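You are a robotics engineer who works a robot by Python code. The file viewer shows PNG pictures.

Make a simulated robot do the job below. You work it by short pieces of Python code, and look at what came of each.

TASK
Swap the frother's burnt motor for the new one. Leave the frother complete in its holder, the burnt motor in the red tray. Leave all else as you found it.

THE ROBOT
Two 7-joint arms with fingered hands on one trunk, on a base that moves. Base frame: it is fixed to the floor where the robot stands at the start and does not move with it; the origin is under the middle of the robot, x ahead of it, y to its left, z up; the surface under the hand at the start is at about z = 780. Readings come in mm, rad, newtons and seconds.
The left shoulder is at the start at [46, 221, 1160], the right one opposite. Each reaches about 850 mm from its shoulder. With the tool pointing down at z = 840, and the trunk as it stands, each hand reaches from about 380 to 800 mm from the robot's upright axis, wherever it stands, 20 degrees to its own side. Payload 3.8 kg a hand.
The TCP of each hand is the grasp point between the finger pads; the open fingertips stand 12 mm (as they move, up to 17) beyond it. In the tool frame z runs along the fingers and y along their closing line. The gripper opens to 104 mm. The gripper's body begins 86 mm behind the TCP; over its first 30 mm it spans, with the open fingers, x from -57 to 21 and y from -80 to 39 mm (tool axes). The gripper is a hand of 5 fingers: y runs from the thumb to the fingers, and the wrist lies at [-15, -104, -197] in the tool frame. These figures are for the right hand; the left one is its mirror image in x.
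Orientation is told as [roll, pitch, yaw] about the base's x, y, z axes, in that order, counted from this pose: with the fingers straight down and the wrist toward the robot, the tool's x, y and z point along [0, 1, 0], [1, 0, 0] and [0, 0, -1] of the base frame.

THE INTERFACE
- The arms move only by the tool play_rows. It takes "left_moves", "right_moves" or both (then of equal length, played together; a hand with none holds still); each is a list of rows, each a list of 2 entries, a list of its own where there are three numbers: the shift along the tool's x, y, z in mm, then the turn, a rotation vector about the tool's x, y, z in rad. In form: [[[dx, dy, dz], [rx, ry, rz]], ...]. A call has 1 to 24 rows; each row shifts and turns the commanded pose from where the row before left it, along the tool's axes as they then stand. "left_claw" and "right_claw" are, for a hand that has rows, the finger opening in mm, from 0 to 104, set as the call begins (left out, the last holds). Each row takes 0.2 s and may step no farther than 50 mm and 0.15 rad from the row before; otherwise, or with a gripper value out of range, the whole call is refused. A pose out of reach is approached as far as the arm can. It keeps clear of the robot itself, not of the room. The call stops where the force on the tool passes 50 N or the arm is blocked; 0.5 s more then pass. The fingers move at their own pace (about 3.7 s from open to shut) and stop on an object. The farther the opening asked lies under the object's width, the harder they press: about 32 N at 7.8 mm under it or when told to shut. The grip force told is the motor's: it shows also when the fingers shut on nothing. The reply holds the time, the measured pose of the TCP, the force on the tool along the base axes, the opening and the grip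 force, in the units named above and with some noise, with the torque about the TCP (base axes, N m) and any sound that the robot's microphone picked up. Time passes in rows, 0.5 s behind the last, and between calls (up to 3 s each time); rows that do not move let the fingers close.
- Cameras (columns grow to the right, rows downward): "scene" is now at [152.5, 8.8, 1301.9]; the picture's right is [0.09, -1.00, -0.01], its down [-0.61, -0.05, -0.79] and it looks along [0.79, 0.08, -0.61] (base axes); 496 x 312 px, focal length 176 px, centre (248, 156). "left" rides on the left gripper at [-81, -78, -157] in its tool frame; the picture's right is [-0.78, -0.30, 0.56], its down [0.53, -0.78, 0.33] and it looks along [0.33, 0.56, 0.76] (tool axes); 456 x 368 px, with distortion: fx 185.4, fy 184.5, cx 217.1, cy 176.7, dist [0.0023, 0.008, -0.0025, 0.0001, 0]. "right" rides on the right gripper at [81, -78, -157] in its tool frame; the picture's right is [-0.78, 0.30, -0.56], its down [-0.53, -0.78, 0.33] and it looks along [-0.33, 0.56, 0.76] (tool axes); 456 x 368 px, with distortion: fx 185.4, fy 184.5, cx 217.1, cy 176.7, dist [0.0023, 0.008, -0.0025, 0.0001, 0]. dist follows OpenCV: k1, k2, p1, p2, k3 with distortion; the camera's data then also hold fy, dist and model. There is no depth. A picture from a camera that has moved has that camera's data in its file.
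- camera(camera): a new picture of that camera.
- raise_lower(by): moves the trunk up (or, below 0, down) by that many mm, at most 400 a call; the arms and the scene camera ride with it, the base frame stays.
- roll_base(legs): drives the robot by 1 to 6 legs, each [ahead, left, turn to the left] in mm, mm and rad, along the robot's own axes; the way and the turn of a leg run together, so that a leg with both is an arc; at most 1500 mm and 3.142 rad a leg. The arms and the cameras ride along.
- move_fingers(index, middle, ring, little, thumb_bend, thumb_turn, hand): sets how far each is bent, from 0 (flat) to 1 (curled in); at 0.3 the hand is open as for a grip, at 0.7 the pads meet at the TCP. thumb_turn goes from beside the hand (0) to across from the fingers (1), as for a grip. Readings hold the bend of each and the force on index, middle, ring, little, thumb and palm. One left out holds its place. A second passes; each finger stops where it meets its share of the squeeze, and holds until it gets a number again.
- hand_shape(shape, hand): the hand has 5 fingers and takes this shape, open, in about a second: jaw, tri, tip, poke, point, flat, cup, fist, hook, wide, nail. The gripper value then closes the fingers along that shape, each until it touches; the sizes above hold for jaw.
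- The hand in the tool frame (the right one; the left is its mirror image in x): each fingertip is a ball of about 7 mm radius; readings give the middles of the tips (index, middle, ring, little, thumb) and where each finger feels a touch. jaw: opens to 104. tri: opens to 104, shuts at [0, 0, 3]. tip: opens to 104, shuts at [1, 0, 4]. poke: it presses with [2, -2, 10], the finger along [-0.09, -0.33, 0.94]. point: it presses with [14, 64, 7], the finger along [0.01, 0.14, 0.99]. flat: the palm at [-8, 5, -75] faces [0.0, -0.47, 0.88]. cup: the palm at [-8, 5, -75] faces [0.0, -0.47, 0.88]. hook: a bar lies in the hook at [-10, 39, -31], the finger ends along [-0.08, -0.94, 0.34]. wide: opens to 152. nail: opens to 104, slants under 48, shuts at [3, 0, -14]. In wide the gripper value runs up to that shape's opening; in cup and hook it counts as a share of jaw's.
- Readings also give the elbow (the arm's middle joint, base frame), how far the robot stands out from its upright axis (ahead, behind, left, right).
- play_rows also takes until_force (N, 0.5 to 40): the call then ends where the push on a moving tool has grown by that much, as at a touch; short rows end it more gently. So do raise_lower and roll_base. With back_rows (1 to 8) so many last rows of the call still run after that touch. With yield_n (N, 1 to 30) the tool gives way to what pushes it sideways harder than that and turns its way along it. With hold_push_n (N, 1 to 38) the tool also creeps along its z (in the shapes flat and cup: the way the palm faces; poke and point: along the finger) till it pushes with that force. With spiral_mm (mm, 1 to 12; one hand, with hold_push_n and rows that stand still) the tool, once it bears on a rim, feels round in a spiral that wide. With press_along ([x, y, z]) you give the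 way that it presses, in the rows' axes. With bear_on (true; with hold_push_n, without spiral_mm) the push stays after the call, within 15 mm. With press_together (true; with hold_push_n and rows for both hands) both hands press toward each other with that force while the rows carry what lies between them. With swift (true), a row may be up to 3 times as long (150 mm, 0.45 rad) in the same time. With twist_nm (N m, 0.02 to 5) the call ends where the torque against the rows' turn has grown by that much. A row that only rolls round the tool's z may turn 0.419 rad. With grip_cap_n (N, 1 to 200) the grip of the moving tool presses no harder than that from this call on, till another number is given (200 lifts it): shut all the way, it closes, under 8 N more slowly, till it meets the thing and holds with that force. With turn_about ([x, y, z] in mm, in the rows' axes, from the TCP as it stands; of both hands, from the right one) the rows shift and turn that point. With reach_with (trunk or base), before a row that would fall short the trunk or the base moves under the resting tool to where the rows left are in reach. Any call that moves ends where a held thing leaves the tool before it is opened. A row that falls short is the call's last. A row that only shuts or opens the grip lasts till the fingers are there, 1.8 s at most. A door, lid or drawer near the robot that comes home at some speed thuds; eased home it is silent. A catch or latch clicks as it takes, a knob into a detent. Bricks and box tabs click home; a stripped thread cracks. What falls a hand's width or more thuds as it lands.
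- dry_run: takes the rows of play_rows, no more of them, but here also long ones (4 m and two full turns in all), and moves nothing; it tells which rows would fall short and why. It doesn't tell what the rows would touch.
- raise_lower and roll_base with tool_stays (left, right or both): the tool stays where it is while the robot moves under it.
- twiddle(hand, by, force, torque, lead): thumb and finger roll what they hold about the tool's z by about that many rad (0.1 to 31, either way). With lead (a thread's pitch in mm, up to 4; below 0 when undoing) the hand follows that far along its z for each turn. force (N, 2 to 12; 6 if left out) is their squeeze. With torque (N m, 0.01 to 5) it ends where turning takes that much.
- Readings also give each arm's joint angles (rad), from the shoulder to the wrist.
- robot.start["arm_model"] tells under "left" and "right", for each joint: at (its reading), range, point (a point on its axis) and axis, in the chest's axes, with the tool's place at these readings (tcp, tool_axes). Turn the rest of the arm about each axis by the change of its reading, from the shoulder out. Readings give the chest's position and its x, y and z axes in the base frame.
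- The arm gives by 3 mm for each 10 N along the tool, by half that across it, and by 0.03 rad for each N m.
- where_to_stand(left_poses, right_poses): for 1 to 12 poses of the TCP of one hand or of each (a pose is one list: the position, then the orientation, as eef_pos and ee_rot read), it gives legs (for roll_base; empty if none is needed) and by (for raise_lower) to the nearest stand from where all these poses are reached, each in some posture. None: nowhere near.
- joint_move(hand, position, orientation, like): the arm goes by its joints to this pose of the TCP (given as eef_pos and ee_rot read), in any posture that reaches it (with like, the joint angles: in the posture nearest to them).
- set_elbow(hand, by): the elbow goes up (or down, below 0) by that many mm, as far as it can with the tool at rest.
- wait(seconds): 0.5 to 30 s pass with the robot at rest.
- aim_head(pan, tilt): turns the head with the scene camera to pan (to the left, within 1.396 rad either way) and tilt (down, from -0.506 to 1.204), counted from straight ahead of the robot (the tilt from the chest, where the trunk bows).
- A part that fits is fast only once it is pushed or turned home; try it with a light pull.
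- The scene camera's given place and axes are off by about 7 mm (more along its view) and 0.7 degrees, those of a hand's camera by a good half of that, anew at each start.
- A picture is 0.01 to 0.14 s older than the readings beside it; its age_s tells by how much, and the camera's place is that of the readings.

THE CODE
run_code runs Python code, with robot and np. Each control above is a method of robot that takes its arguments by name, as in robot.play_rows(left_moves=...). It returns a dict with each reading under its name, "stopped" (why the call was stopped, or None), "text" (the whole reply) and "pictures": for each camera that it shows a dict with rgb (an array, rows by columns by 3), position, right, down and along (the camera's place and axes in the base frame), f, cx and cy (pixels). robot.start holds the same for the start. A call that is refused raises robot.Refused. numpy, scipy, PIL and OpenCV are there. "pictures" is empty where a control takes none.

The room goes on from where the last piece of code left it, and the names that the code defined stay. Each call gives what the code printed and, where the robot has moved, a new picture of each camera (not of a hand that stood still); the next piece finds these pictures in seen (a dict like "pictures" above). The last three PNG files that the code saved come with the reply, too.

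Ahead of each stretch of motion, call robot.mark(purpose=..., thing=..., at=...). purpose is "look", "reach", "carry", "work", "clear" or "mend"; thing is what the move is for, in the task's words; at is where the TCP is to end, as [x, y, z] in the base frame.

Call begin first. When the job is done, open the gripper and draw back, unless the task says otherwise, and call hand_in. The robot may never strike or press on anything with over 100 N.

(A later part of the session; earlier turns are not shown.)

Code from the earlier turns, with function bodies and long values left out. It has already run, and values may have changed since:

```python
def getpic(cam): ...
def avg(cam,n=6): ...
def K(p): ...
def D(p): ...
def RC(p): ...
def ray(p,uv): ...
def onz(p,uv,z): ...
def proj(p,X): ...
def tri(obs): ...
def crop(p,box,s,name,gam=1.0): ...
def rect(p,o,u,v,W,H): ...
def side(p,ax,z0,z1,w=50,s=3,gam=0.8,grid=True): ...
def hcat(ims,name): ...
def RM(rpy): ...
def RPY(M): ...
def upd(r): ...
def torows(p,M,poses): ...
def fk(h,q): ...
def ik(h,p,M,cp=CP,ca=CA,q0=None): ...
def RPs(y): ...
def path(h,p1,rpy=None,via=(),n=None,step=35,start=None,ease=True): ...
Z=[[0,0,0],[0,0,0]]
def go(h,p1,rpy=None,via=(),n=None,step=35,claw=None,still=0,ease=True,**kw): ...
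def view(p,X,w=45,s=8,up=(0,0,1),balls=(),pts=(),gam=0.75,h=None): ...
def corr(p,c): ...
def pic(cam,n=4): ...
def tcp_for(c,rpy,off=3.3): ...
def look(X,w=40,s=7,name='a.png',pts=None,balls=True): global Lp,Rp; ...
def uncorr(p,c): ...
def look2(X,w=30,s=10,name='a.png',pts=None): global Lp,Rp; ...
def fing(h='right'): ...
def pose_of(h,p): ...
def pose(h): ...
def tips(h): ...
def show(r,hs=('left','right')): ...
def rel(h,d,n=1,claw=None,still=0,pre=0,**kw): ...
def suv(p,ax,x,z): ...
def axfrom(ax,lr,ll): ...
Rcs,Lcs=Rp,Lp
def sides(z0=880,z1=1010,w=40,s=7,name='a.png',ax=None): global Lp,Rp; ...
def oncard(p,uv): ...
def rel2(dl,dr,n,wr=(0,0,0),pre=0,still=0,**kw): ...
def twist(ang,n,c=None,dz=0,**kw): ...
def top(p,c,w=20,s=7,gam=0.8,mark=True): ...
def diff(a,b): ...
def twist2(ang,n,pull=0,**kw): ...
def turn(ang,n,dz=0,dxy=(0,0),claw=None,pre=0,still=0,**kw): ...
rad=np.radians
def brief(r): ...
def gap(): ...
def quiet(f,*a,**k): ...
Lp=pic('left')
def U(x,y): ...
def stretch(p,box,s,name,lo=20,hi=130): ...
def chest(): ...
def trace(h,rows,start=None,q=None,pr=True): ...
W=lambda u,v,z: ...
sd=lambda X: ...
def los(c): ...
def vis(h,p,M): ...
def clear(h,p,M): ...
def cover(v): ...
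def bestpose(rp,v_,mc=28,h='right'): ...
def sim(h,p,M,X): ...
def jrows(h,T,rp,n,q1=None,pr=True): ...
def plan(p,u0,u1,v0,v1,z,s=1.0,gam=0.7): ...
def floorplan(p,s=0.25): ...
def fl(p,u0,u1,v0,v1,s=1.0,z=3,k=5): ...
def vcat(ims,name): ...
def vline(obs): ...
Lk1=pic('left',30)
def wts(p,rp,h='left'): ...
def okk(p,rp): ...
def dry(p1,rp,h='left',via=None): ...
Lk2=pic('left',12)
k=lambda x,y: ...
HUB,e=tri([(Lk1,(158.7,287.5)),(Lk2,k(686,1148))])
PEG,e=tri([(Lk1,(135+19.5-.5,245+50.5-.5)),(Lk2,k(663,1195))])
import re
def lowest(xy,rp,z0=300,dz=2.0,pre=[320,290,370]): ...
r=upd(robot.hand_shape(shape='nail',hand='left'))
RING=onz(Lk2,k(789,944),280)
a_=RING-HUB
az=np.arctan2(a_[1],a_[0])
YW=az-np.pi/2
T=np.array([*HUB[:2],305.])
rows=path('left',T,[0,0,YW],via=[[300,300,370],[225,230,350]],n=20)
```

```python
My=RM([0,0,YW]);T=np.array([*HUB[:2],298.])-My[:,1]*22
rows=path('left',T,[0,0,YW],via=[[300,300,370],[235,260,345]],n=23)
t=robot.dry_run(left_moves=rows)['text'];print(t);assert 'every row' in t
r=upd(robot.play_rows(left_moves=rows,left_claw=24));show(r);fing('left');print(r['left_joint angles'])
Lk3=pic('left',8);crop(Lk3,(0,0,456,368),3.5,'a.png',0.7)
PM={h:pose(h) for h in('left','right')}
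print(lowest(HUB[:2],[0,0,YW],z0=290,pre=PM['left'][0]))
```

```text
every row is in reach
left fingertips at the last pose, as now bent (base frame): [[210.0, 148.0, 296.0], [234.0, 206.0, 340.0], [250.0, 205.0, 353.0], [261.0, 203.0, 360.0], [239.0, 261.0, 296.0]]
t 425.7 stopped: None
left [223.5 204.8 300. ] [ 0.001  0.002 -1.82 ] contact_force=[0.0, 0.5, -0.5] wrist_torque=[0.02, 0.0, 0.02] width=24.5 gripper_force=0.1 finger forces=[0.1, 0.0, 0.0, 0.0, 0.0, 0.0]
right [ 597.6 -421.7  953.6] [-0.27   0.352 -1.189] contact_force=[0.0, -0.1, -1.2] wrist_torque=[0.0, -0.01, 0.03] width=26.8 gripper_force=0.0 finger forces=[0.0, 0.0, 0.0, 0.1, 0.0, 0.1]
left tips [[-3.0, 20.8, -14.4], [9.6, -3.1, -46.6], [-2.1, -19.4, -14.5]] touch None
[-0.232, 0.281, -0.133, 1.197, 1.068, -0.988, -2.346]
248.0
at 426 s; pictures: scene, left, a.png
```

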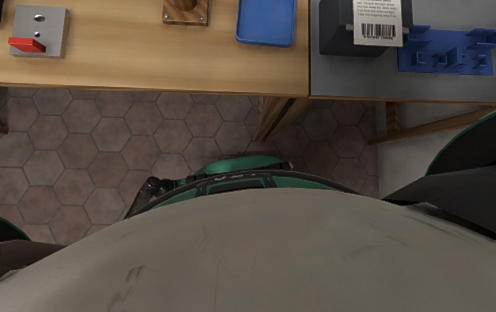

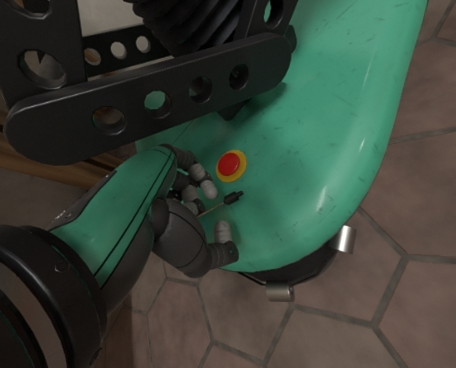

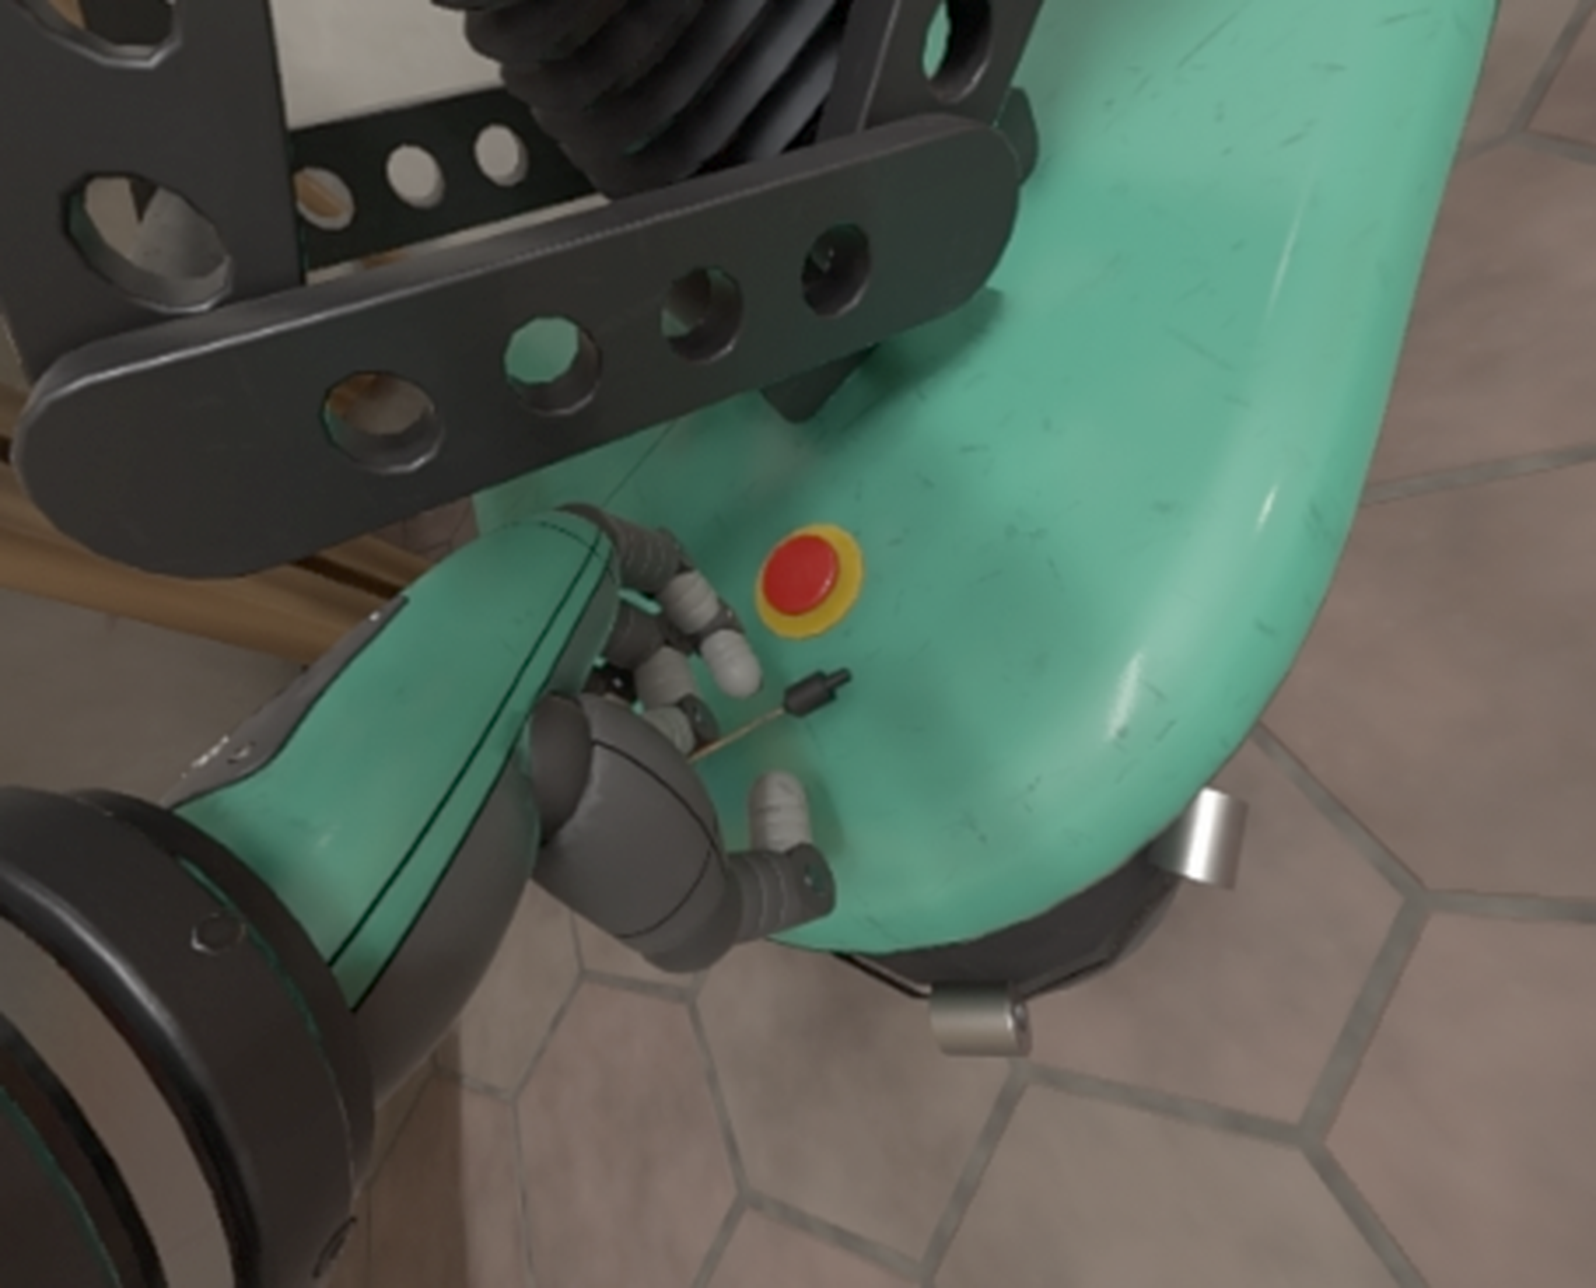

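```python
v3=view(Lk3,HUB,40,8);v2=view(Lk2,HUB,40,8);v1=view(Lk1,HUB,40,8);hcat([v1,v2,v3],'a.png')
print(tri([(Lk1,(158.7,287.5)),(Lk2,k(686,1148)),(Lk3,k(808,694))]))
print(tri([(Lk1,(135+36.8-.5,245+60-.5)),(Lk2,k(756,1240)),(Lk3,k(799,573))]))
```

```text
(array([216.1, 181.2, 267.9]), [1.9, 0.9, 1.4])
(array([190.3, 140.2, 267.8]), [1.6, 0.3, 1.5])
at 426 s; pictures: a.png
```

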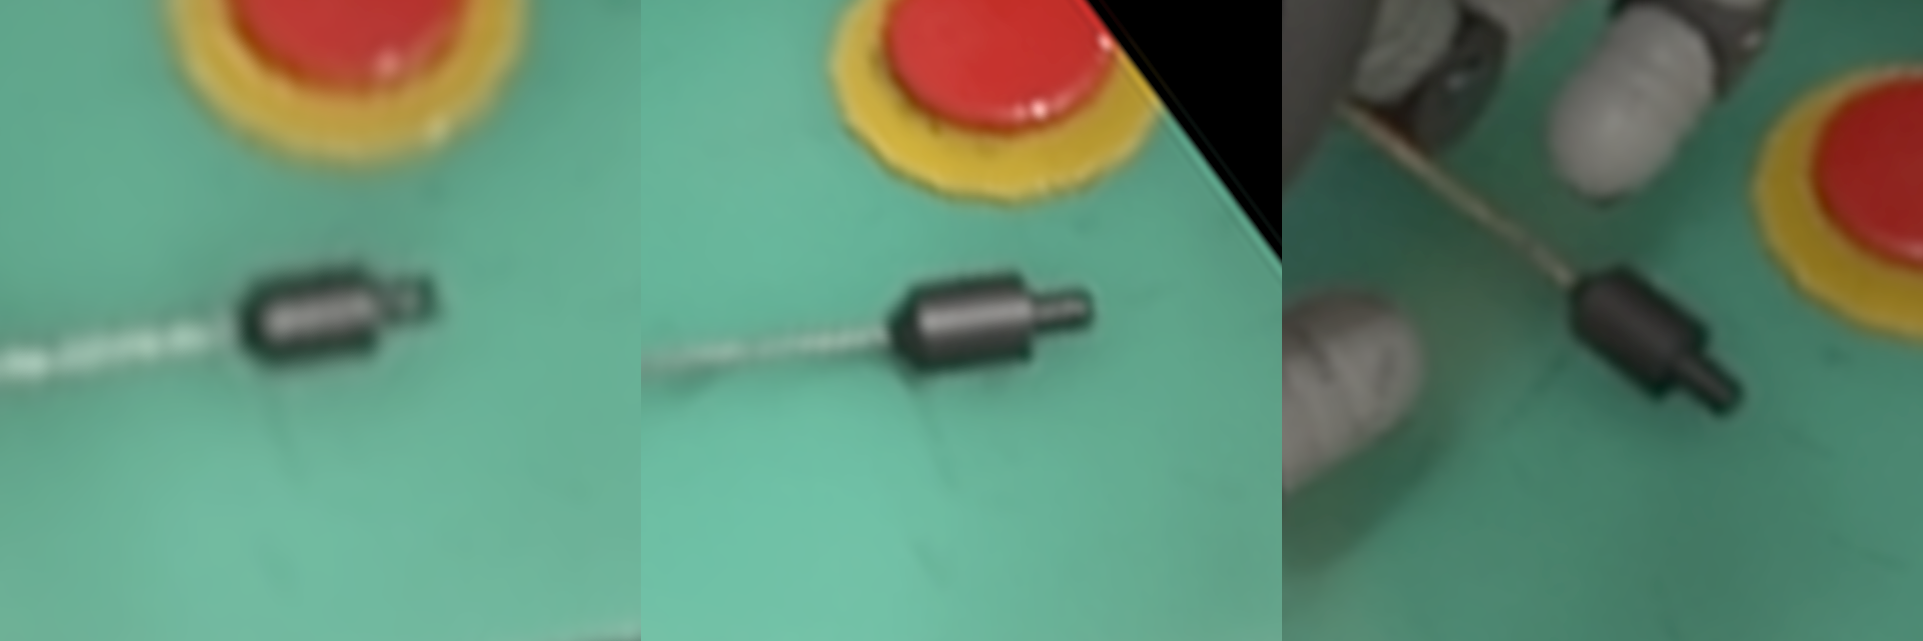

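```python
HUB,e=tri([(Lk2,v2.uv(970-641,320)),(Lk3,v3.uv(1641-1282,334))]);print(HUB,e)
HUB=(HUB+tri([(Lk1,v1.uv(318,315)),(Lk2,v2.uv(970-641,320)),(Lk3,v3.uv(1641-1282,334))])[0])/2;print(HUB)
YW=-1.84;My=RM([0,0,YW]);NT=np.array([-2.8,0.5,-14.4])
T=HUB+[0,0,12]-My@NT
r=go('left',T,[0,0,YW],via=[T+[0,0,20]],n=5);fing('left')
def lookL(X,w=32,s=10,name='a.png',d=None):
    global Lp
    Lp=pic('left',6);b=tips('left')[[0,4]];print('tips',b,b.mean(0));M=pose('left')[1]
    v=view(Lp,X,w,s,up=M[:,1],balls=b,pts=[X+M[:,0]*t for t in(-10,0,10,20,30)],gam=0.6);hcat([v],name);return v
v4=lookL(HUB);Lk4=Lp
```

```text
[214.7 180.6 267.1] [0.3, 0.3]
[215.   180.65 266.85]
t 427.7 stopped: None
left [218.  180.4 264. ] [ 0.    -0.    -1.841] contact_force=[0.1, -0.7, -0.4] wrist_torque=[0.01, 0.01, -0.02] width=24.5 gripper_force=0.0 finger forces=[0.1, 0.0, 0.1, 0.0, 0.0, 0.0]
right [ 597.6 -421.6  953.6] [-0.27   0.352 -1.189] contact_force=[-0.5, 0.6, -0.2] wrist_torque=[0.03, 0.0, 0.01] width=26.8 gripper_force=0.0 finger forces=[0.0, 0.0, 0.1, 0.1, 0.1, 0.0]
left tips [[-3.0, 20.8, -14.4], [9.6, -3.1, -46.6], [-2.1, -19.4, -14.5]] touch None
tips [[209.521 161.145 278.426]
 [221.129 199.643 278.524]] [215.325 180.394 278.475]
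at 428 s; pictures: scene, left, a.png
```

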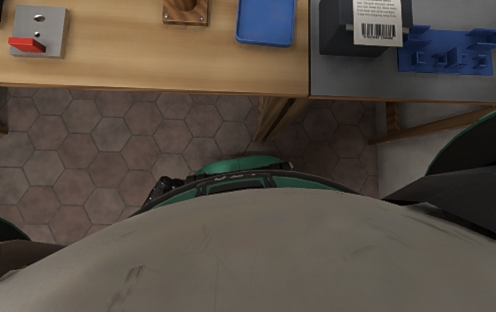

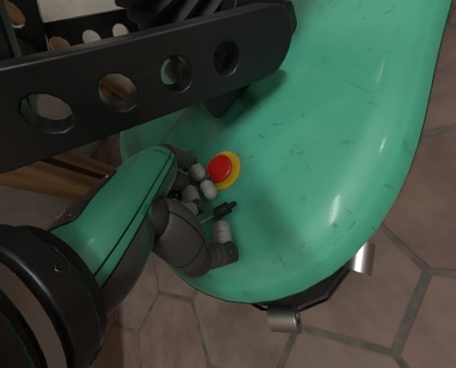

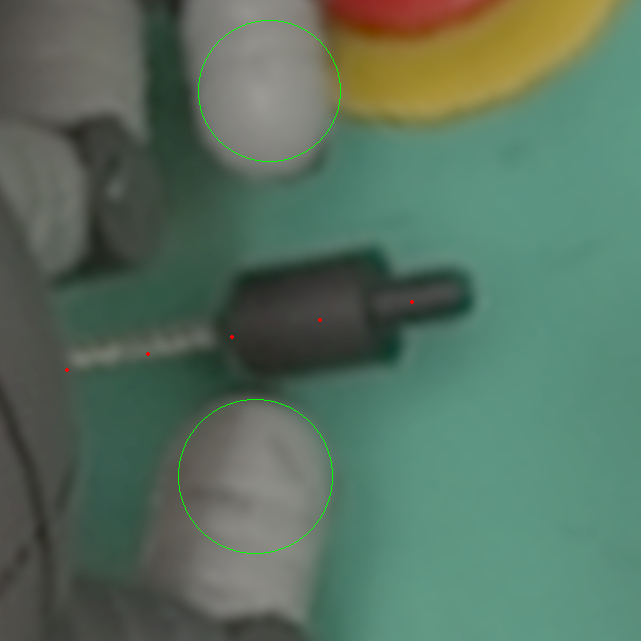

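```python
print(tri([(Lk2,k(756,1240)),(Lk3,k(799,573)),(Lk4,(219.3,167.7))]))
YW2=YW+rad(12);M1=RM([0,0,YW2]);p,M=pose('left')
c0=p+M@NT;c1=np.array([HUB[0]+0.6,HUB[1]-0.2,c0[2]-2])
ps=[]
for u in(0.5,1):
    Mi=RM([0,0,YW+rad(12)*u]);ps.append((c0+(c1-c0)*u-Mi@NT,Mi))
ps+=[(ps[-1][0]-[0,0,d],M1) for d in np.linspace(1.5,11,8)]
r=upd(robot.play_rows(left_moves=torows(p,M,ps),left_claw=20,until_force=1.8));show(r);fing('left')
v5=lookL(HUB)
```

```text
(array([189.4, 138.7, 266.4]), [0.5, 0.8, 0.4])
t 429.9 stopped: None
left [216.2 181.1 259.9] [-0.005 -0.002 -1.632] contact_force=[-0.5, 0.4, 0.1] wrist_torque=[-0.02, 0.03, -0.02] width=20.2 gripper_force=0.0 finger forces=[0.0, 0.0, 0.1, 0.0, 0.0, 0.0]
right [ 597.6 -421.6  953.6] [-0.27   0.352 -1.189] contact_force=[0.2, 0.1, -1.1] wrist_torque=[-0.01, -0.02, 0.03] width=26.8 gripper_force=0.0 finger forces=[0.0, 0.0, 0.1, 0.0, 0.0, 0.1]
left tips [[-3.2, 18.0, -13.9], [9.6, -3.1, -46.6], [-3.2, -17.6, -14.9]] touch None
tips [[211.988 163.351 273.834]
 [214.164 198.886 274.776]] [213.076 181.118 274.305]
at 430 s; pictures: scene, left, a.png
```

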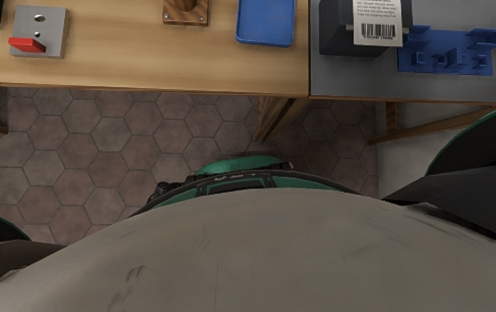

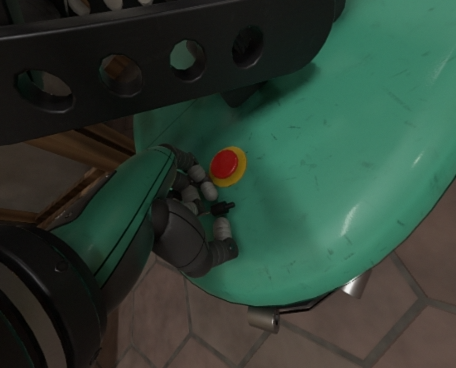

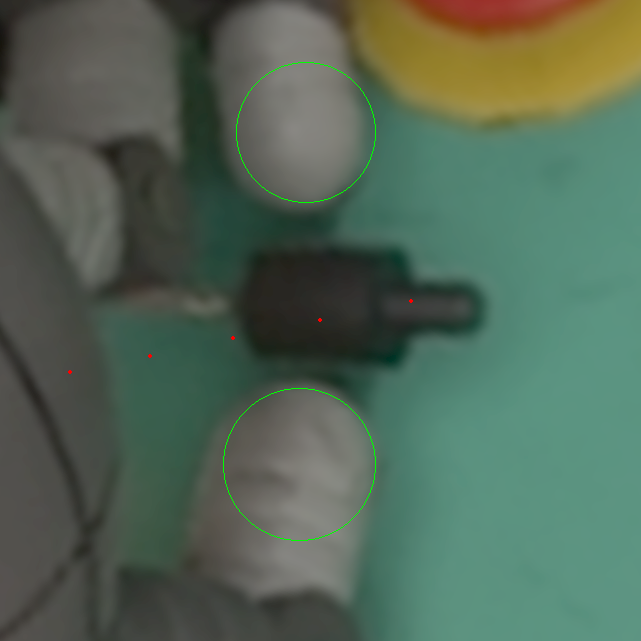

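```python
print(r['text'])
print(robot.dry_run(left_moves=[[[0,0,1.],[0,0,0]]]*12)['text'])
print(robot.dry_run(left_moves=[Z])['text'])
```

```text
time_s: 429.9
left_eef_pos: [219.5, 179.9, 257.6]
left_ee_rot: [-0.004, -0.002, -1.632]
left_contact_force: [-0.5, 0.4, 0.1]
left_wrist_torque: [-0.02, 0.03, -0.02]
left_width: 20.2
left_gripper_force: 0.0
left_shape: nail
left_bend: [0.72, 0.93, 0.95, 0.96, 0.5, 1.0]
left_finger forces: [0.0, 0.0, 0.1, 0.0, 0.0, 0.0]
left_fingertips: [[-3.2, 18.0, -13.9], [9.6, -3.1, -46.6], [25.4, -6.6, -55.0], [35.6, -7.7, -61.7], [-3.2, -17.6, -14.9]]
left_joint angles: [-0.129, 0.199, -0.145, 0.92, 1.222, -0.822, -2.438]
left_elbow: [112.5, 275.5, 756.4]
right_eef_pos: [596.9, -421.5, 952.9]
right_ee_rot: [-0.27, 0.349, -1.188]
right_contact_force: [0.2, 0.1, -1.1]
right_wrist_torque: [-0.01, -0.02, 0.03]
right_width: 26.8
right_gripper_force: 0.0
right_shape: tri
right_bend: [0.6, 0.6, 0.95, 0.96, 0.6, 1.0]
right_finger forces: [0.0, 0.0, 0.1, 0.0, 0.0, 0.1]
right_fingertips: [[9.6, 20.6, 3.7], [-8.6, 19.7, 3.9], [-24.7, -7.2, -56.3], [-35.8, -7.8, -61.8], [0.0, -19.3, 3.0]]
right_joint angles: [2.398, 1.199, -1.843, 1.63, 1.45, -2.009, 1.377]
right_elbow: [318.2, -480.3, 1093.4]
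left joints allow a turn about the tool's z of: [0.873, -1.047]
trunk travel left (down, up): [-125.0, 331.0]
robot x, y, heading: [111.0, -0.2, -0.004]
stands out: [559.0, 354.0, 347.0, 549.0]
chest position: [163.2, -1.0, 1044.1]
chest axes: [[0.9593, 0.0, -0.2824], [0.0, 1.0, 0.0001], [0.2824, -0.0001, 0.9593]]
head pan, tilt: [-0.15, 1.199]
every row is in reach
left fingertips at the last pose, as now bent (base frame): [[215.0, 163.0, 260.0], [228.0, 184.0, 293.0], [245.0, 186.0, 301.0], [256.0, 186.0, 308.0], [217.0, 198.0, 261.0]]
every row is in reach
left fingertips at the last pose, as now bent (base frame): [[215.0, 163.0, 272.0], [228.0, 184.0, 305.0], [245.0, 186.0, 313.0], [256.0, 186.0, 320.0], [217.0, 198.0, 273.0]]
at 430 s; pictures: scene
```

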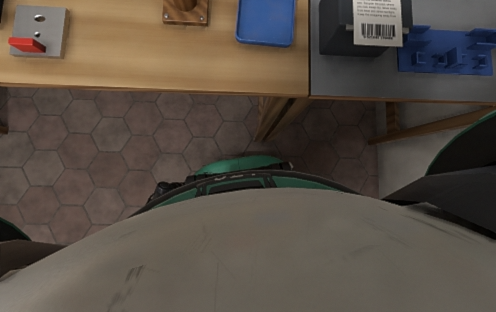

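```python
r=rel('left',[0.5,-0.5,-7],6,until_force=1.8);fing('left');print(r['left_eef_pos'])
v5=lookL(HUB)
```

```text
t 431.3 stopped: None
left [216.2 181.1 259.9] [-0.005 -0.002 -1.632] contact_force=[0.8, -0.2, 0.1] wrist_torque=[0.01, -0.01, 0.02] width=20.2 gripper_force=0.0 finger forces=[0.0, 0.0, 0.0, 0.0, 0.0, 0.0]
right [ 597.6 -421.6  953.6] [-0.27   0.352 -1.189] contact_force=[0.6, -0.2, 1.1] wrist_torque=[0.0, -0.01, -0.01] width=26.8 gripper_force=0.1 finger forces=[0.0, 0.1, 0.0, 0.1, 0.0, 0.1]
left tips [[-3.2, 18.0, -13.9], [9.6, -3.1, -46.6], [-3.2, -17.6, -14.9]] touch None
[219.6, 179.9, 257.6]
tips [[212.003 163.354 273.839]
 [214.177 198.889 274.781]] [213.09  181.122 274.31 ]
at 431 s; pictures: scene, a.png
```

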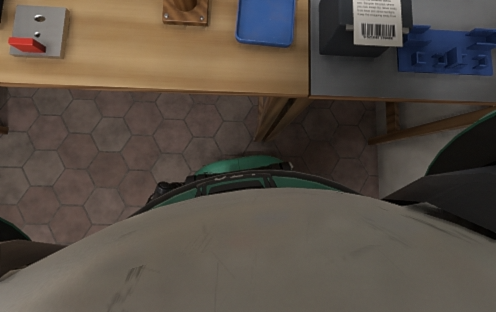

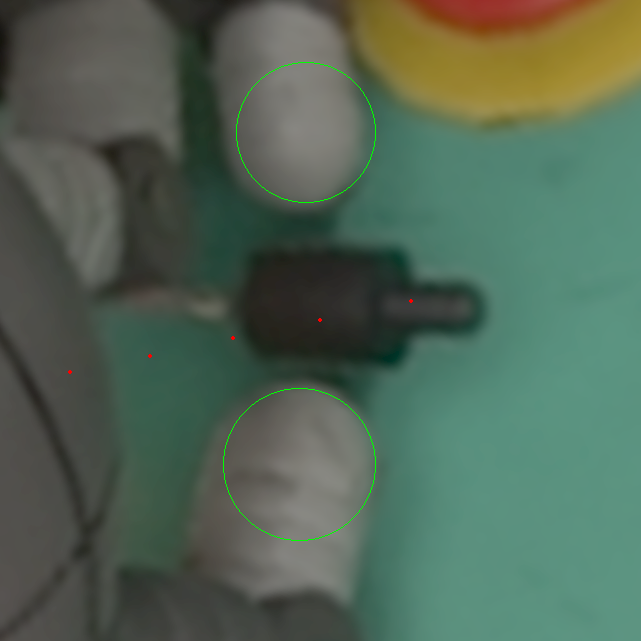

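```python
r=upd(robot.play_rows(left_moves=[[[0,0,-11.],[0,0,0]]]+[Z]*7,left_claw=0,grip_cap_n=2.5));show(r);fing('left');print(r['left_eef_pos'])
v5=lookL(HUB)
```

```text
t 433.4 stopped: None
left [219.7 181.  268.3] [-0.003 -0.001 -1.63 ] contact_force=[-0.4, -0.6, -0.5] mean force=[0.0, -0.12, 0.19] wrist_torque=[0.01, -0.03, 0.02] width=0.1 gripper_force=2.6 finger forces=[0.0, 0.1, 0.0, 0.0, 0.0, 0.0]
right [ 597.6 -421.6  953.6] [-0.27   0.352 -1.189] contact_force=[-0.2, 0.8, -0.1] mean force=[-0.22, -0.06, -0.3] wrist_torque=[0.02, 0.01, 0.01] width=26.8 gripper_force=0.0 finger forces=[0.1, 0.0, 0.0, 0.1, 0.0, 0.1]
left tips [[-4.6, 4.6, -13.2], [8.2, -3.9, -50.9], [-2.6, -8.1, -15.2]] touch None
[218.6, 180.4, 267.5]
tips [[214.915 176.732 281.496]
 [217.67  189.294 283.472]] [216.293 183.013 282.484]
at 433 s; pictures: scene, left, a.png
```

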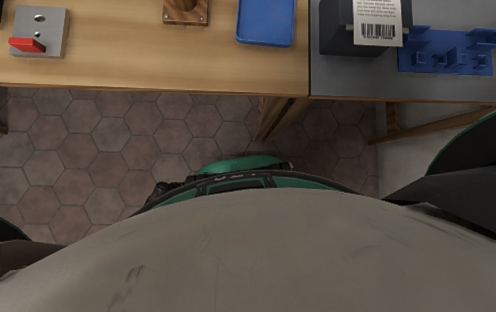

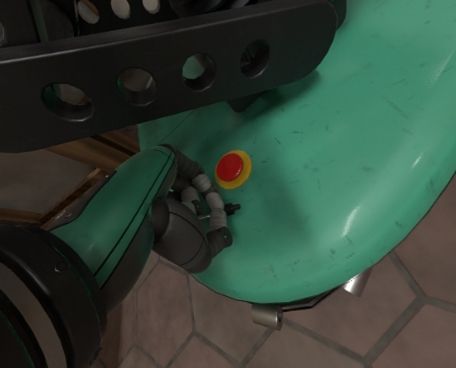

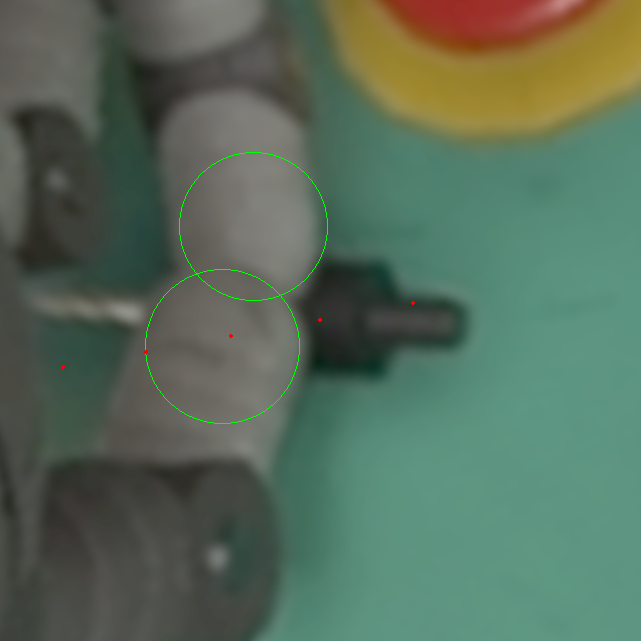

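```python
print(robot.dry_run(left_moves=[[[0,0,2.],[0,0,0]]]*24)['text'])
for d in (12,16,20,30,40,60):print(d,robot.dry_run(left_moves=[[[0,0,d],[0,0,0]]])['text'])
```

```text
every row is in reach
left fingertips at the last pose, as now bent (base frame): [[215.0, 177.0, 233.0], [229.0, 184.0, 271.0], [245.0, 186.0, 279.0], [256.0, 186.0, 285.0], [218.0, 188.0, 235.0]]
12 every row is in reach
left fingertips at the last pose, as now bent (base frame): [[215.0, 177.0, 269.0], [229.0, 184.0, 307.0], [245.0, 186.0, 315.0], [256.0, 186.0, 321.0], [218.0, 189.0, 271.0]]
16 left hand would fall short: row 1 (row 1: the arm would meet the robot's body; short by 6.0 mm and 0.0 rad; no clear posture reaches the last pose from here; with reach_with the robot looks for a place from which the rows are in reach)
left fingertips at the last pose, as now bent (base frame): [[215.0, 177.0, 265.0], [229.0, 184.0, 303.0], [245.0, 186.0, 311.0], [256.0, 186.0, 317.0], [218.0, 189.0, 267.0]]
20 left hand would fall short: row 1 (row 1: the arm would meet the robot's body; short by 10.0 mm and 0.0 rad; no clear posture reaches the last pose from here; with reach_with the robot looks for a place from which the rows are in reach)
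left fingertips at the last pose, as now bent (base frame): [[215.0, 177.0, 261.0], [229.0, 184.0, 299.0], [245.0, 186.0, 307.0], [256.0, 186.0, 313.0], [218.0, 189.0, 263.0]]
30 left hand would fall short: row 1 (row 1: the arm would meet the robot's body; short by 20.0 mm and 0.0 rad; no clear posture reaches the last pose from here; with reach_with the robot looks for a place from which the rows are in reach)
left fingertips at the last pose, as now bent (base frame): [[215.0, 177.0, 251.0], [229.0, 184.0, 289.0], [245.0, 186.0, 297.0], [256.0, 186.0, 303.0], [218.0, 189.0, 253.0]]
40 left hand would fall short: row 1 (row 1: the arm would meet the robot's body; short by 30.0 mm and 0.0 rad; no clear posture reaches the last pose from here; with reach_with the robot looks for a place from which the rows are in reach)
left fingertips at the last pose, as now bent (base frame): [[215.0, 177.0, 241.0], [229.0, 184.0, 279.0], [245.0, 186.0, 287.0], [256.0, 186.0, 293.0], [218.0, 188.0, 243.0]]
60 left hand would fall short: row 1 (row 1: the arm would meet the robot's body; short by 50.0 mm and 0.0 rad; no clear posture reaches the last pose from here; with reach_with the robot looks for a place from which the rows are in reach)
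left fingertips at the last pose, as now bent (base frame): [[215.0, 177.0, 221.0], [229.0, 184.0, 259.0], [245.0, 186.0, 267.0], [256.0, 186.0, 273.0], [218.0, 188.0, 223.0]]
at 433 s; pictures: scene
```

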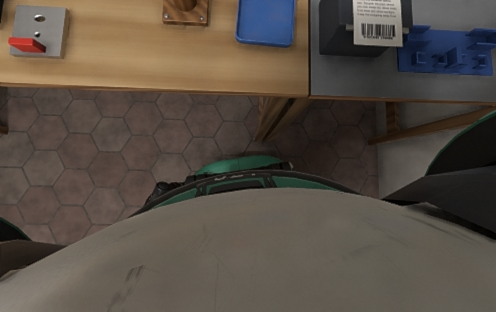

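```python
M1=RM([0,0,YW+rad(5)]);p,M=pose('left');c0=p+M@NT
c1=c0+[-0.6,-0.2,0]
ps=[(c1-M1@NT,M1)];ps+=[(ps[0][0]-[0,0,d],M1) for d in (3,6,8.5,10.5,12)]
r=upd(robot.play_rows(left_moves=[Z]*2+torows(p,M,ps),left_claw=22));show(r);fing('left');print(r['left_eef_pos'])
v5=lookL(HUB)
```

```text
t 435.8 stopped: None
left [217.5 181.5 258.4] [ 0.001  0.    -1.757] contact_force=[0.5, 0.3, 0.5] wrist_torque=[-0.02, -0.01, 0.0] width=21.1 gripper_force=0.1 finger forces=[0.0, 0.0, 0.0, 0.1, 0.0, 0.0]
right [ 597.6 -421.6  953.7] [-0.27   0.352 -1.189] contact_force=[-0.6, -0.3, -0.6] wrist_torque=[-0.01, 0.0, 0.0] width=26.8 gripper_force=0.1 finger forces=[0.1, 0.1, 0.0, 0.0, 0.0, 0.0]
left tips [[-2.3, 18.9, -14.0], [8.6, -4.7, -46.8], [-2.0, -18.9, -13.9]] touch None
[217.6, 180.0, 257.0]
tips [[211.71  163.324 272.358]
 [218.996 200.417 272.266]] [215.353 181.87  272.312]
at 436 s; pictures: scene, left, a.png
```

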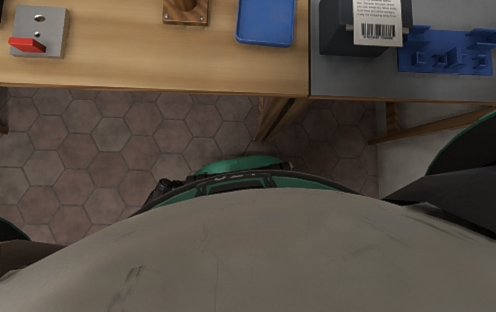

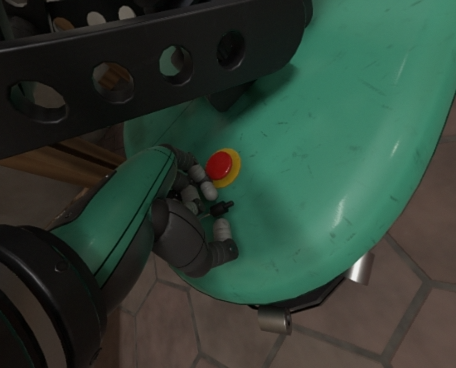

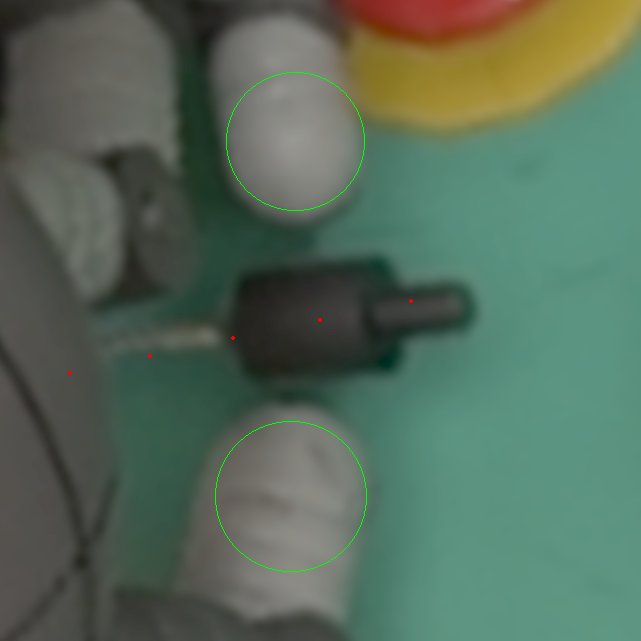

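```python
r=upd(robot.play_rows(left_moves=[Z]*6,left_claw=0,grip_cap_n=2.5));show(r);fing('left');print(r['left_eef_pos'])
v5=lookL(HUB)
```

```text
t 437.8 stopped: None
left [217.7 181.5 258.3] [ 0.001  0.001 -1.757] contact_force=[0.0, -0.1, -0.4] mean force=[-0.07, -0.17, 0.21] wrist_torque=[0.0, 0.01, -0.02] width=6.5 gripper_force=2.8 finger forces=[2.5, 0.0, 0.1, 0.0, 2.5, 0.1]
right [ 597.6 -421.6  953.6] [-0.27   0.352 -1.189] contact_force=[-0.4, -0.1, 0.2] mean force=[0.13, -0.03, -0.1] wrist_torque=[0.0, -0.01, -0.02] width=26.8 gripper_force=0.1 finger forces=[0.0, 0.0, 0.0, 0.0, 0.1, 0.0]
left tips [[-3.4, 9.4, -13.2], [8.1, -2.4, -51.7], [-2.7, -13.2, -15.1]] touch [[0.3, 4.3, -8.0], None, None, None, [-3.4, -7.4, -9.9]]
[217.8, 180.1, 257.1]
tips [[212.624 172.933 271.526]
 [217.488 195.013 273.443]] [215.056 183.973 272.485]
at 438 s; pictures: scene, left, a.png
```

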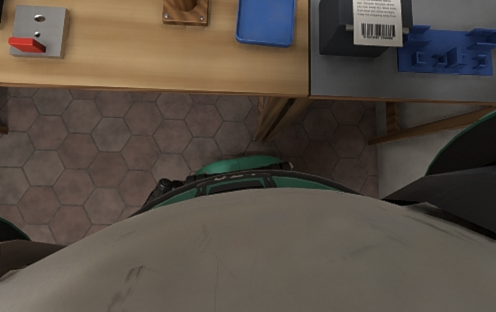

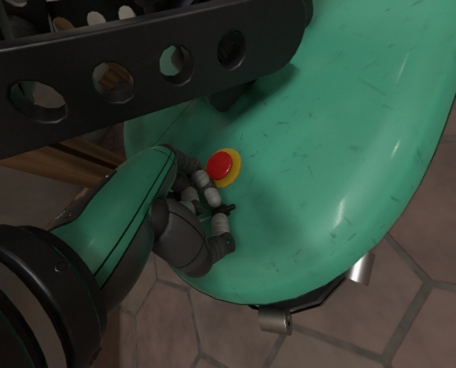

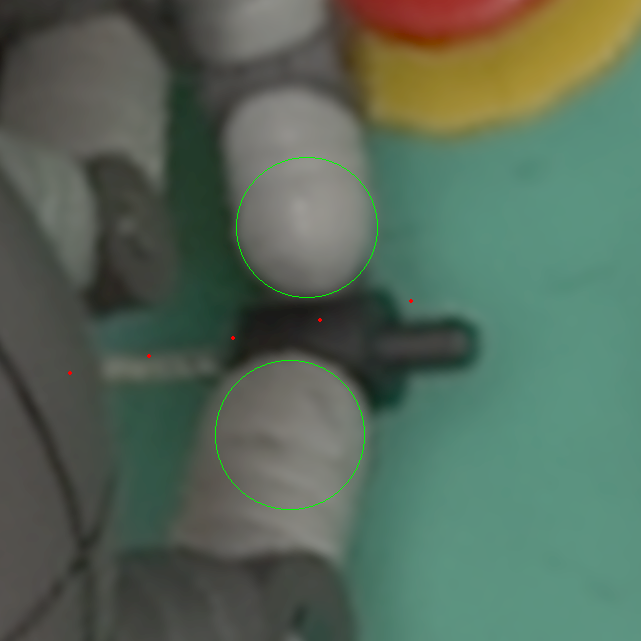

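```python
robot.mark(purpose='carry',thing="frother's whisk",at=[610,53,990])
HT=np.array([-2.7,-1.6,-9.0])
r=rel('left',[0,0,10],4,pre=2,claw=0,grip_cap_n=4);fing('left')
p,M=pose('left');v5=lookL(p+M@HT)
```

```text
t 439.3 stopped: None
left [218.  180.5 269.6] [ 0.002 -0.    -1.759] contact_force=[-0.2, -0.5, -0.5] wrist_torque=[0.03, 0.01, -0.01] width=6.0 gripper_force=3.7 finger forces=[3.6, 0.0, 0.0, 0.1, 3.6, 0.0]
right [ 597.6 -421.6  953.7] [-0.27   0.352 -1.189] contact_force=[0.3, -0.1, 0.6] wrist_torque=[-0.03, 0.02, -0.01] width=26.8 gripper_force=0.1 finger forces=[0.1, 0.0, 0.0, 0.0, 0.1, 0.0]
left tips [[-2.8, 8.9, -13.4], [8.3, -2.6, -55.6], [-3.5, -13.8, -14.4]] touch [[-0.5, 4.1, -8.0], None, None, None, [-0.7, -7.8, -9.3]]
tips [[213.581 172.306 282.989]
 [217.143 194.736 283.982]] [215.362 183.521 283.485]
at 439 s; pictures: scene, left, a.png
```

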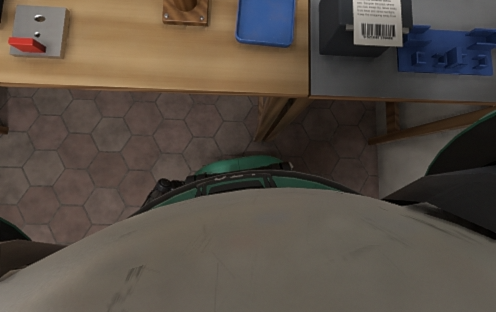

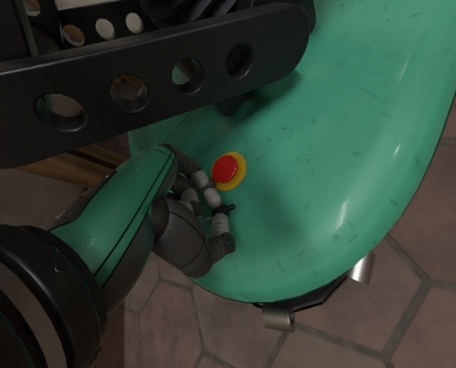

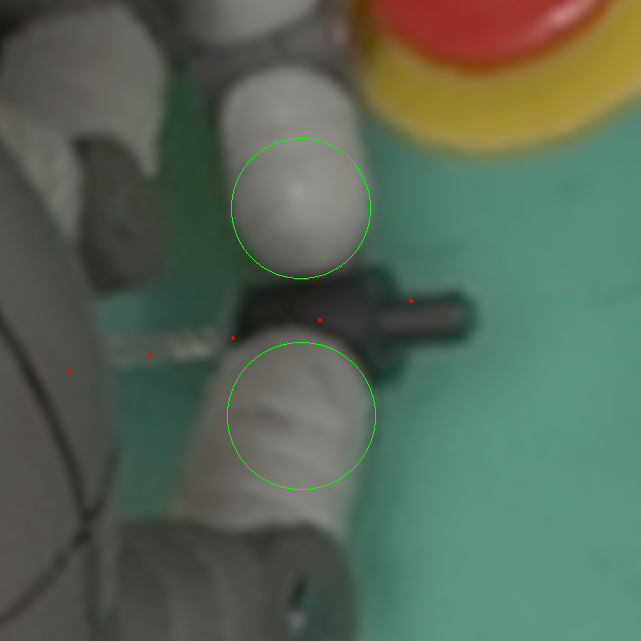

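```python
r=rel('left',[2,8,25],4,still=1);fing('left')
p,M=pose('left');v5=lookL(p+M@HT,w=40,s=10)
```

```text
t 440.5 stopped: None
left [220.  190.4 292.9] [-0.001  0.    -1.758] contact_force=[-0.5, 0.5, -0.9] wrist_torque=[0.03, -0.01, -0.01] width=6.0 gripper_force=3.8 finger forces=[3.4, 0.0, 0.0, 0.0, 3.5, 0.0]
right [ 597.6 -421.6  953.7] [-0.27   0.352 -1.189] contact_force=[-0.2, -0.3, 0.3] wrist_torque=[0.02, 0.02, 0.03] width=26.8 gripper_force=0.0 finger forces=[0.1, 0.0, 0.1, 0.1, 0.0, 0.0]
left tips [[-2.8, 8.9, -13.4], [8.3, -2.6, -55.6], [-3.5, -13.8, -14.4]] touch [[-0.4, 4.1, -7.4], None, None, None, [-1.1, -8.2, -9.9]]
tips [[215.577 182.214 306.315]
 [219.114 204.648 307.318]] [217.346 193.431 306.817]
at 441 s; pictures: scene, left, a.png
```

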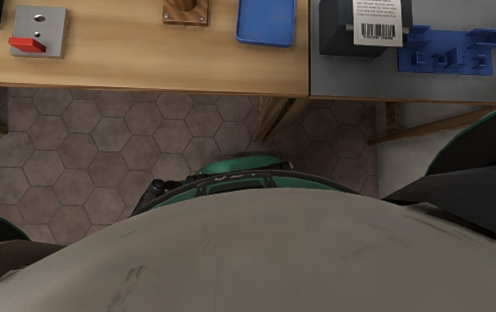

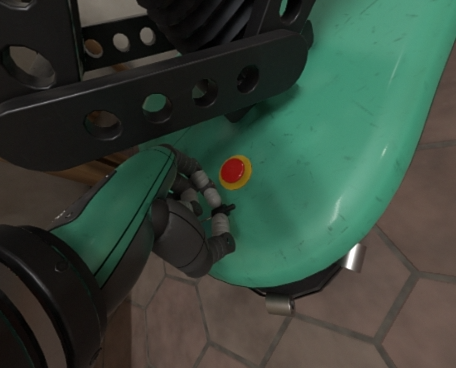

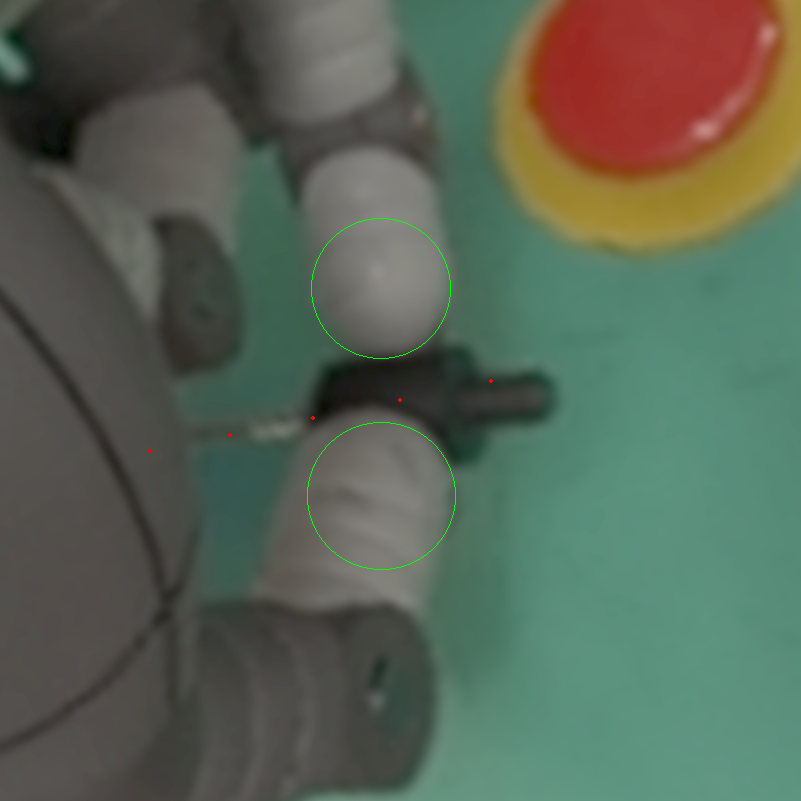

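```python
p,M=pose('left')
r=go('left',p+[35,75,70],None,n=6);fing('left')
assert not r['stopped']
r=upd(robot.raise_lower(by=115));show(r);fing('left')
for k_ in ['chest position','left_elbow','left_joint angles','right_joint angles']:print(k_,r[k_])
p,M=pose('left');v5=lookL(p+M@HT,w=40,s=10)
```

```text
t 441.1 stopped: None
left [224.1 199.  302.7] [ 0.001 -0.002 -1.758] contact_force=[0.0, 0.6, -0.3] wrist_torque=[0.04, 0.01, 0.0] width=6.0 gripper_force=3.7 finger forces=[3.5, 0.0, 0.0, 0.0, 3.5, 0.1]
right [ 597.6 -421.5  953.8] [-0.27   0.352 -1.189] contact_force=[0.2, 1.0, 0.2] wrist_torque=[0.03, 0.02, -0.05] width=26.8 gripper_force=0.1 finger forces=[0.1, 0.0, 0.0, 0.0, 0.0, 0.1]
  | left hand out of reach, approached as far as the arm can: row 2 (row 2: the arm would meet the robot's body; short by 18.0 mm and 0.0 rad)
left tips [[-2.8, 8.9, -13.4], [8.3, -2.6, -55.6], [-3.5, -13.8, -14.4]] touch [[-0.8, 4.9, -8.2], None, None, None, [-1.3, -8.8, -9.6]]
t 441.6 stopped: None
left [225.3 197.8 305.7] [ 0.002 -0.002 -1.757] contact_force=[-0.1, 0.3, -1.2] wrist_torque=[0.01, 0.01, -0.02] width=6.0 gripper_force=4.2 finger forces=[3.5, 0.1, 0.0, 0.1, 3.5, 0.1]
right [ 597.6 -420.6  956.6] [-0.271  0.352 -1.19 ] contact_force=[-0.6, -1.0, -0.1] wrist_torque=[0.04, 0.0, 0.01] width=26.8 gripper_force=0.0 finger forces=[0.0, 0.1, 0.1, 0.0, 0.0, 0.1]
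  | left hand out of reach, approached as far as the arm can: row 1 (row 1: the arm would meet the robot's body; short by 112.0 mm and 0.0 rad)
left tips [[-2.8, 8.9, -13.4], [8.3, -2.6, -55.6], [-3.5, -13.8, -14.4]] touch [[-0.5, 4.3, -8.7], None, None, None, [-0.6, -8.0, -8.7]]
chest position [163.1, -0.9, 1044.1]
left_elbow [84.9, 305.7, 777.7]
left_joint angles [-0.255, 0.318, -0.18, 1.236, 1.133, -0.929, -2.279]
right_joint angles [2.402, 1.197, -1.84, 1.625, 1.45, -2.014, 1.374]
tips [[220.885 189.633 319.127]
 [224.4   212.071 320.089]] [222.643 200.852 319.608]
at 442 s; pictures: scene, left, a.png
```

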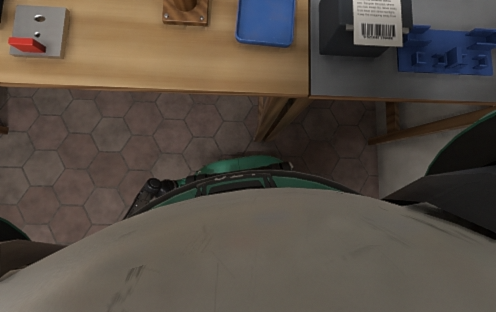

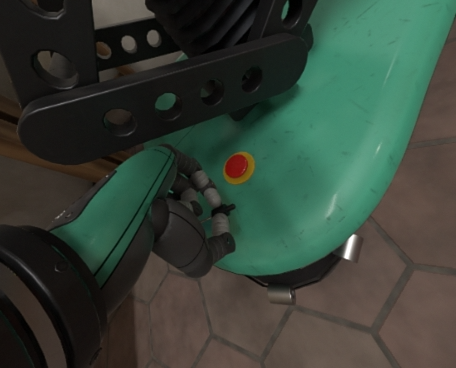

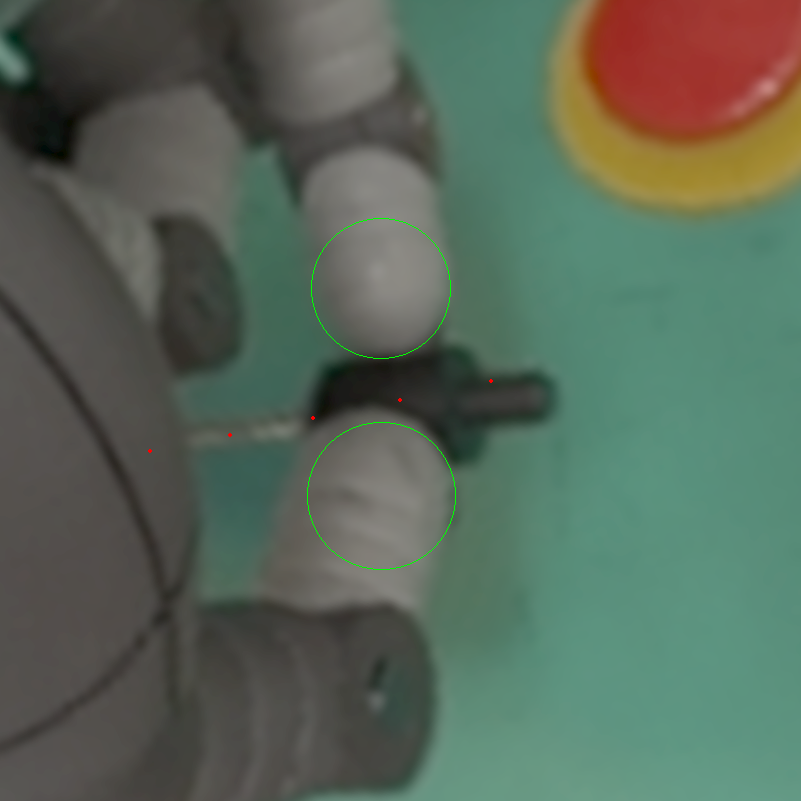

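```python
p,M=pose('left')
for ds in ([[0,12,-3],[0,30,-3],[5,55,5],[15,80,30]],[[0,12,0],[0,30,0],[5,55,8],[15,80,30]]):
    rows=torows(p,M,[(p+d,M) for d in ds]);print(robot.dry_run(left_moves=rows)['text'])
```

```text
every row is in reach
left fingertips at the last pose, as now bent (base frame): [[236.0, 269.0, 347.0], [249.0, 279.0, 389.0], [266.0, 278.0, 396.0], [278.0, 278.0, 402.0], [240.0, 292.0, 349.0]]
every row is in reach
left fingertips at the last pose, as now bent (base frame): [[236.0, 269.0, 347.0], [249.0, 279.0, 389.0], [266.0, 278.0, 396.0], [278.0, 278.0, 402.0], [240.0, 292.0, 349.0]]
at 442 s; pictures: scene
```

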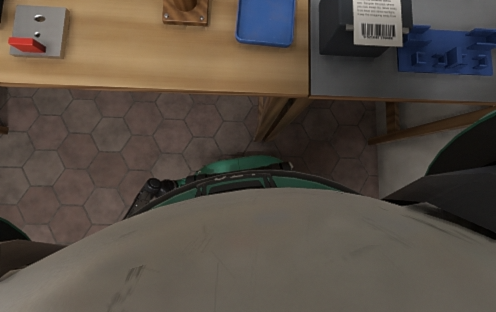

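```python
ds=[[0,6,-1],[0,17,-2],[0,33,-1],[3,52,4],[8,70,13],[13,82,23],[15,87,28]]
r=upd(robot.play_rows(left_moves=torows(p,M,[(p+d,M) for d in ds])));show(r);fing('left')
assert not r['stopped'] and 'out of reach' not in r['text']
r=upd(robot.raise_lower(by=115));show(r);fing('left')
for k_ in ['chest position','left_elbow','left_joint angles','right_joint angles']:print(k_,r[k_])
p,M=pose('left');v5=lookL(p+M@HT,w=40,s=10)
```

```text
t 443.4 stopped: None
left [240.7 286.1 332.7] [ 0.004 -0.002 -1.756] contact_force=[0.1, -0.3, 0.0] wrist_torque=[0.01, -0.03, 0.05] width=6.0 gripper_force=4.1 finger forces=[3.5, 0.1, 0.0, 0.1, 3.5, 0.0]
right [ 597.7 -420.6  956.6] [-0.271  0.352 -1.19 ] contact_force=[0.9, -0.1, -0.2] wrist_torque=[0.01, 0.0, -0.01] width=26.8 gripper_force=0.1 finger forces=[0.1, 0.0, 0.0, 0.0, 0.0, 0.1]
left tips [[-2.8, 8.9, -13.4], [8.3, -2.6, -55.6], [-3.5, -13.8, -14.4]] touch [[-0.1, 3.9, -7.9], None, None, None, [-0.3, -7.5, -9.0]]
t 445.4 stopped: None
left [240.1 284.9 446.3] [ 0.005 -0.002 -1.757] contact_force=[0.1, 0.8, 0.0] wrist_torque=[0.02, 0.01, 0.0] width=6.0 gripper_force=3.8 finger forces=[3.5, 0.0, 0.0, 0.0, 3.5, 0.1]
right [ 599.1 -422.4 1069.6] [-0.273  0.353 -1.189] contact_force=[0.5, 0.6, 0.1] wrist_torque=[0.0, 0.01, 0.0] width=26.8 gripper_force=0.0 finger forces=[0.1, 0.0, 0.0, 0.0, 0.1, 0.0]
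left tips [[-2.8, 8.9, -13.4], [8.3, -2.6, -55.6], [-3.5, -13.8, -14.4]] touch [[0.4, 4.1, -7.4], None, None, None, [-1.3, -8.0, -9.2]]
chest position [116.7, -0.9, 1171.9]
left_elbow [85.8, 349.3, 911.0]
left_joint angles [-0.26, 0.463, -0.166, 1.098, 1.3, -1.049, -2.36]
right_joint angles [1.955, 1.077, -1.58, 1.433, 1.325, -2.007, 1.309]
tips [[235.654 276.737 459.751]
 [239.164 299.177 460.705]] [237.409 287.957 460.228]
at 445 s; pictures: scene, right, left, a.png
```

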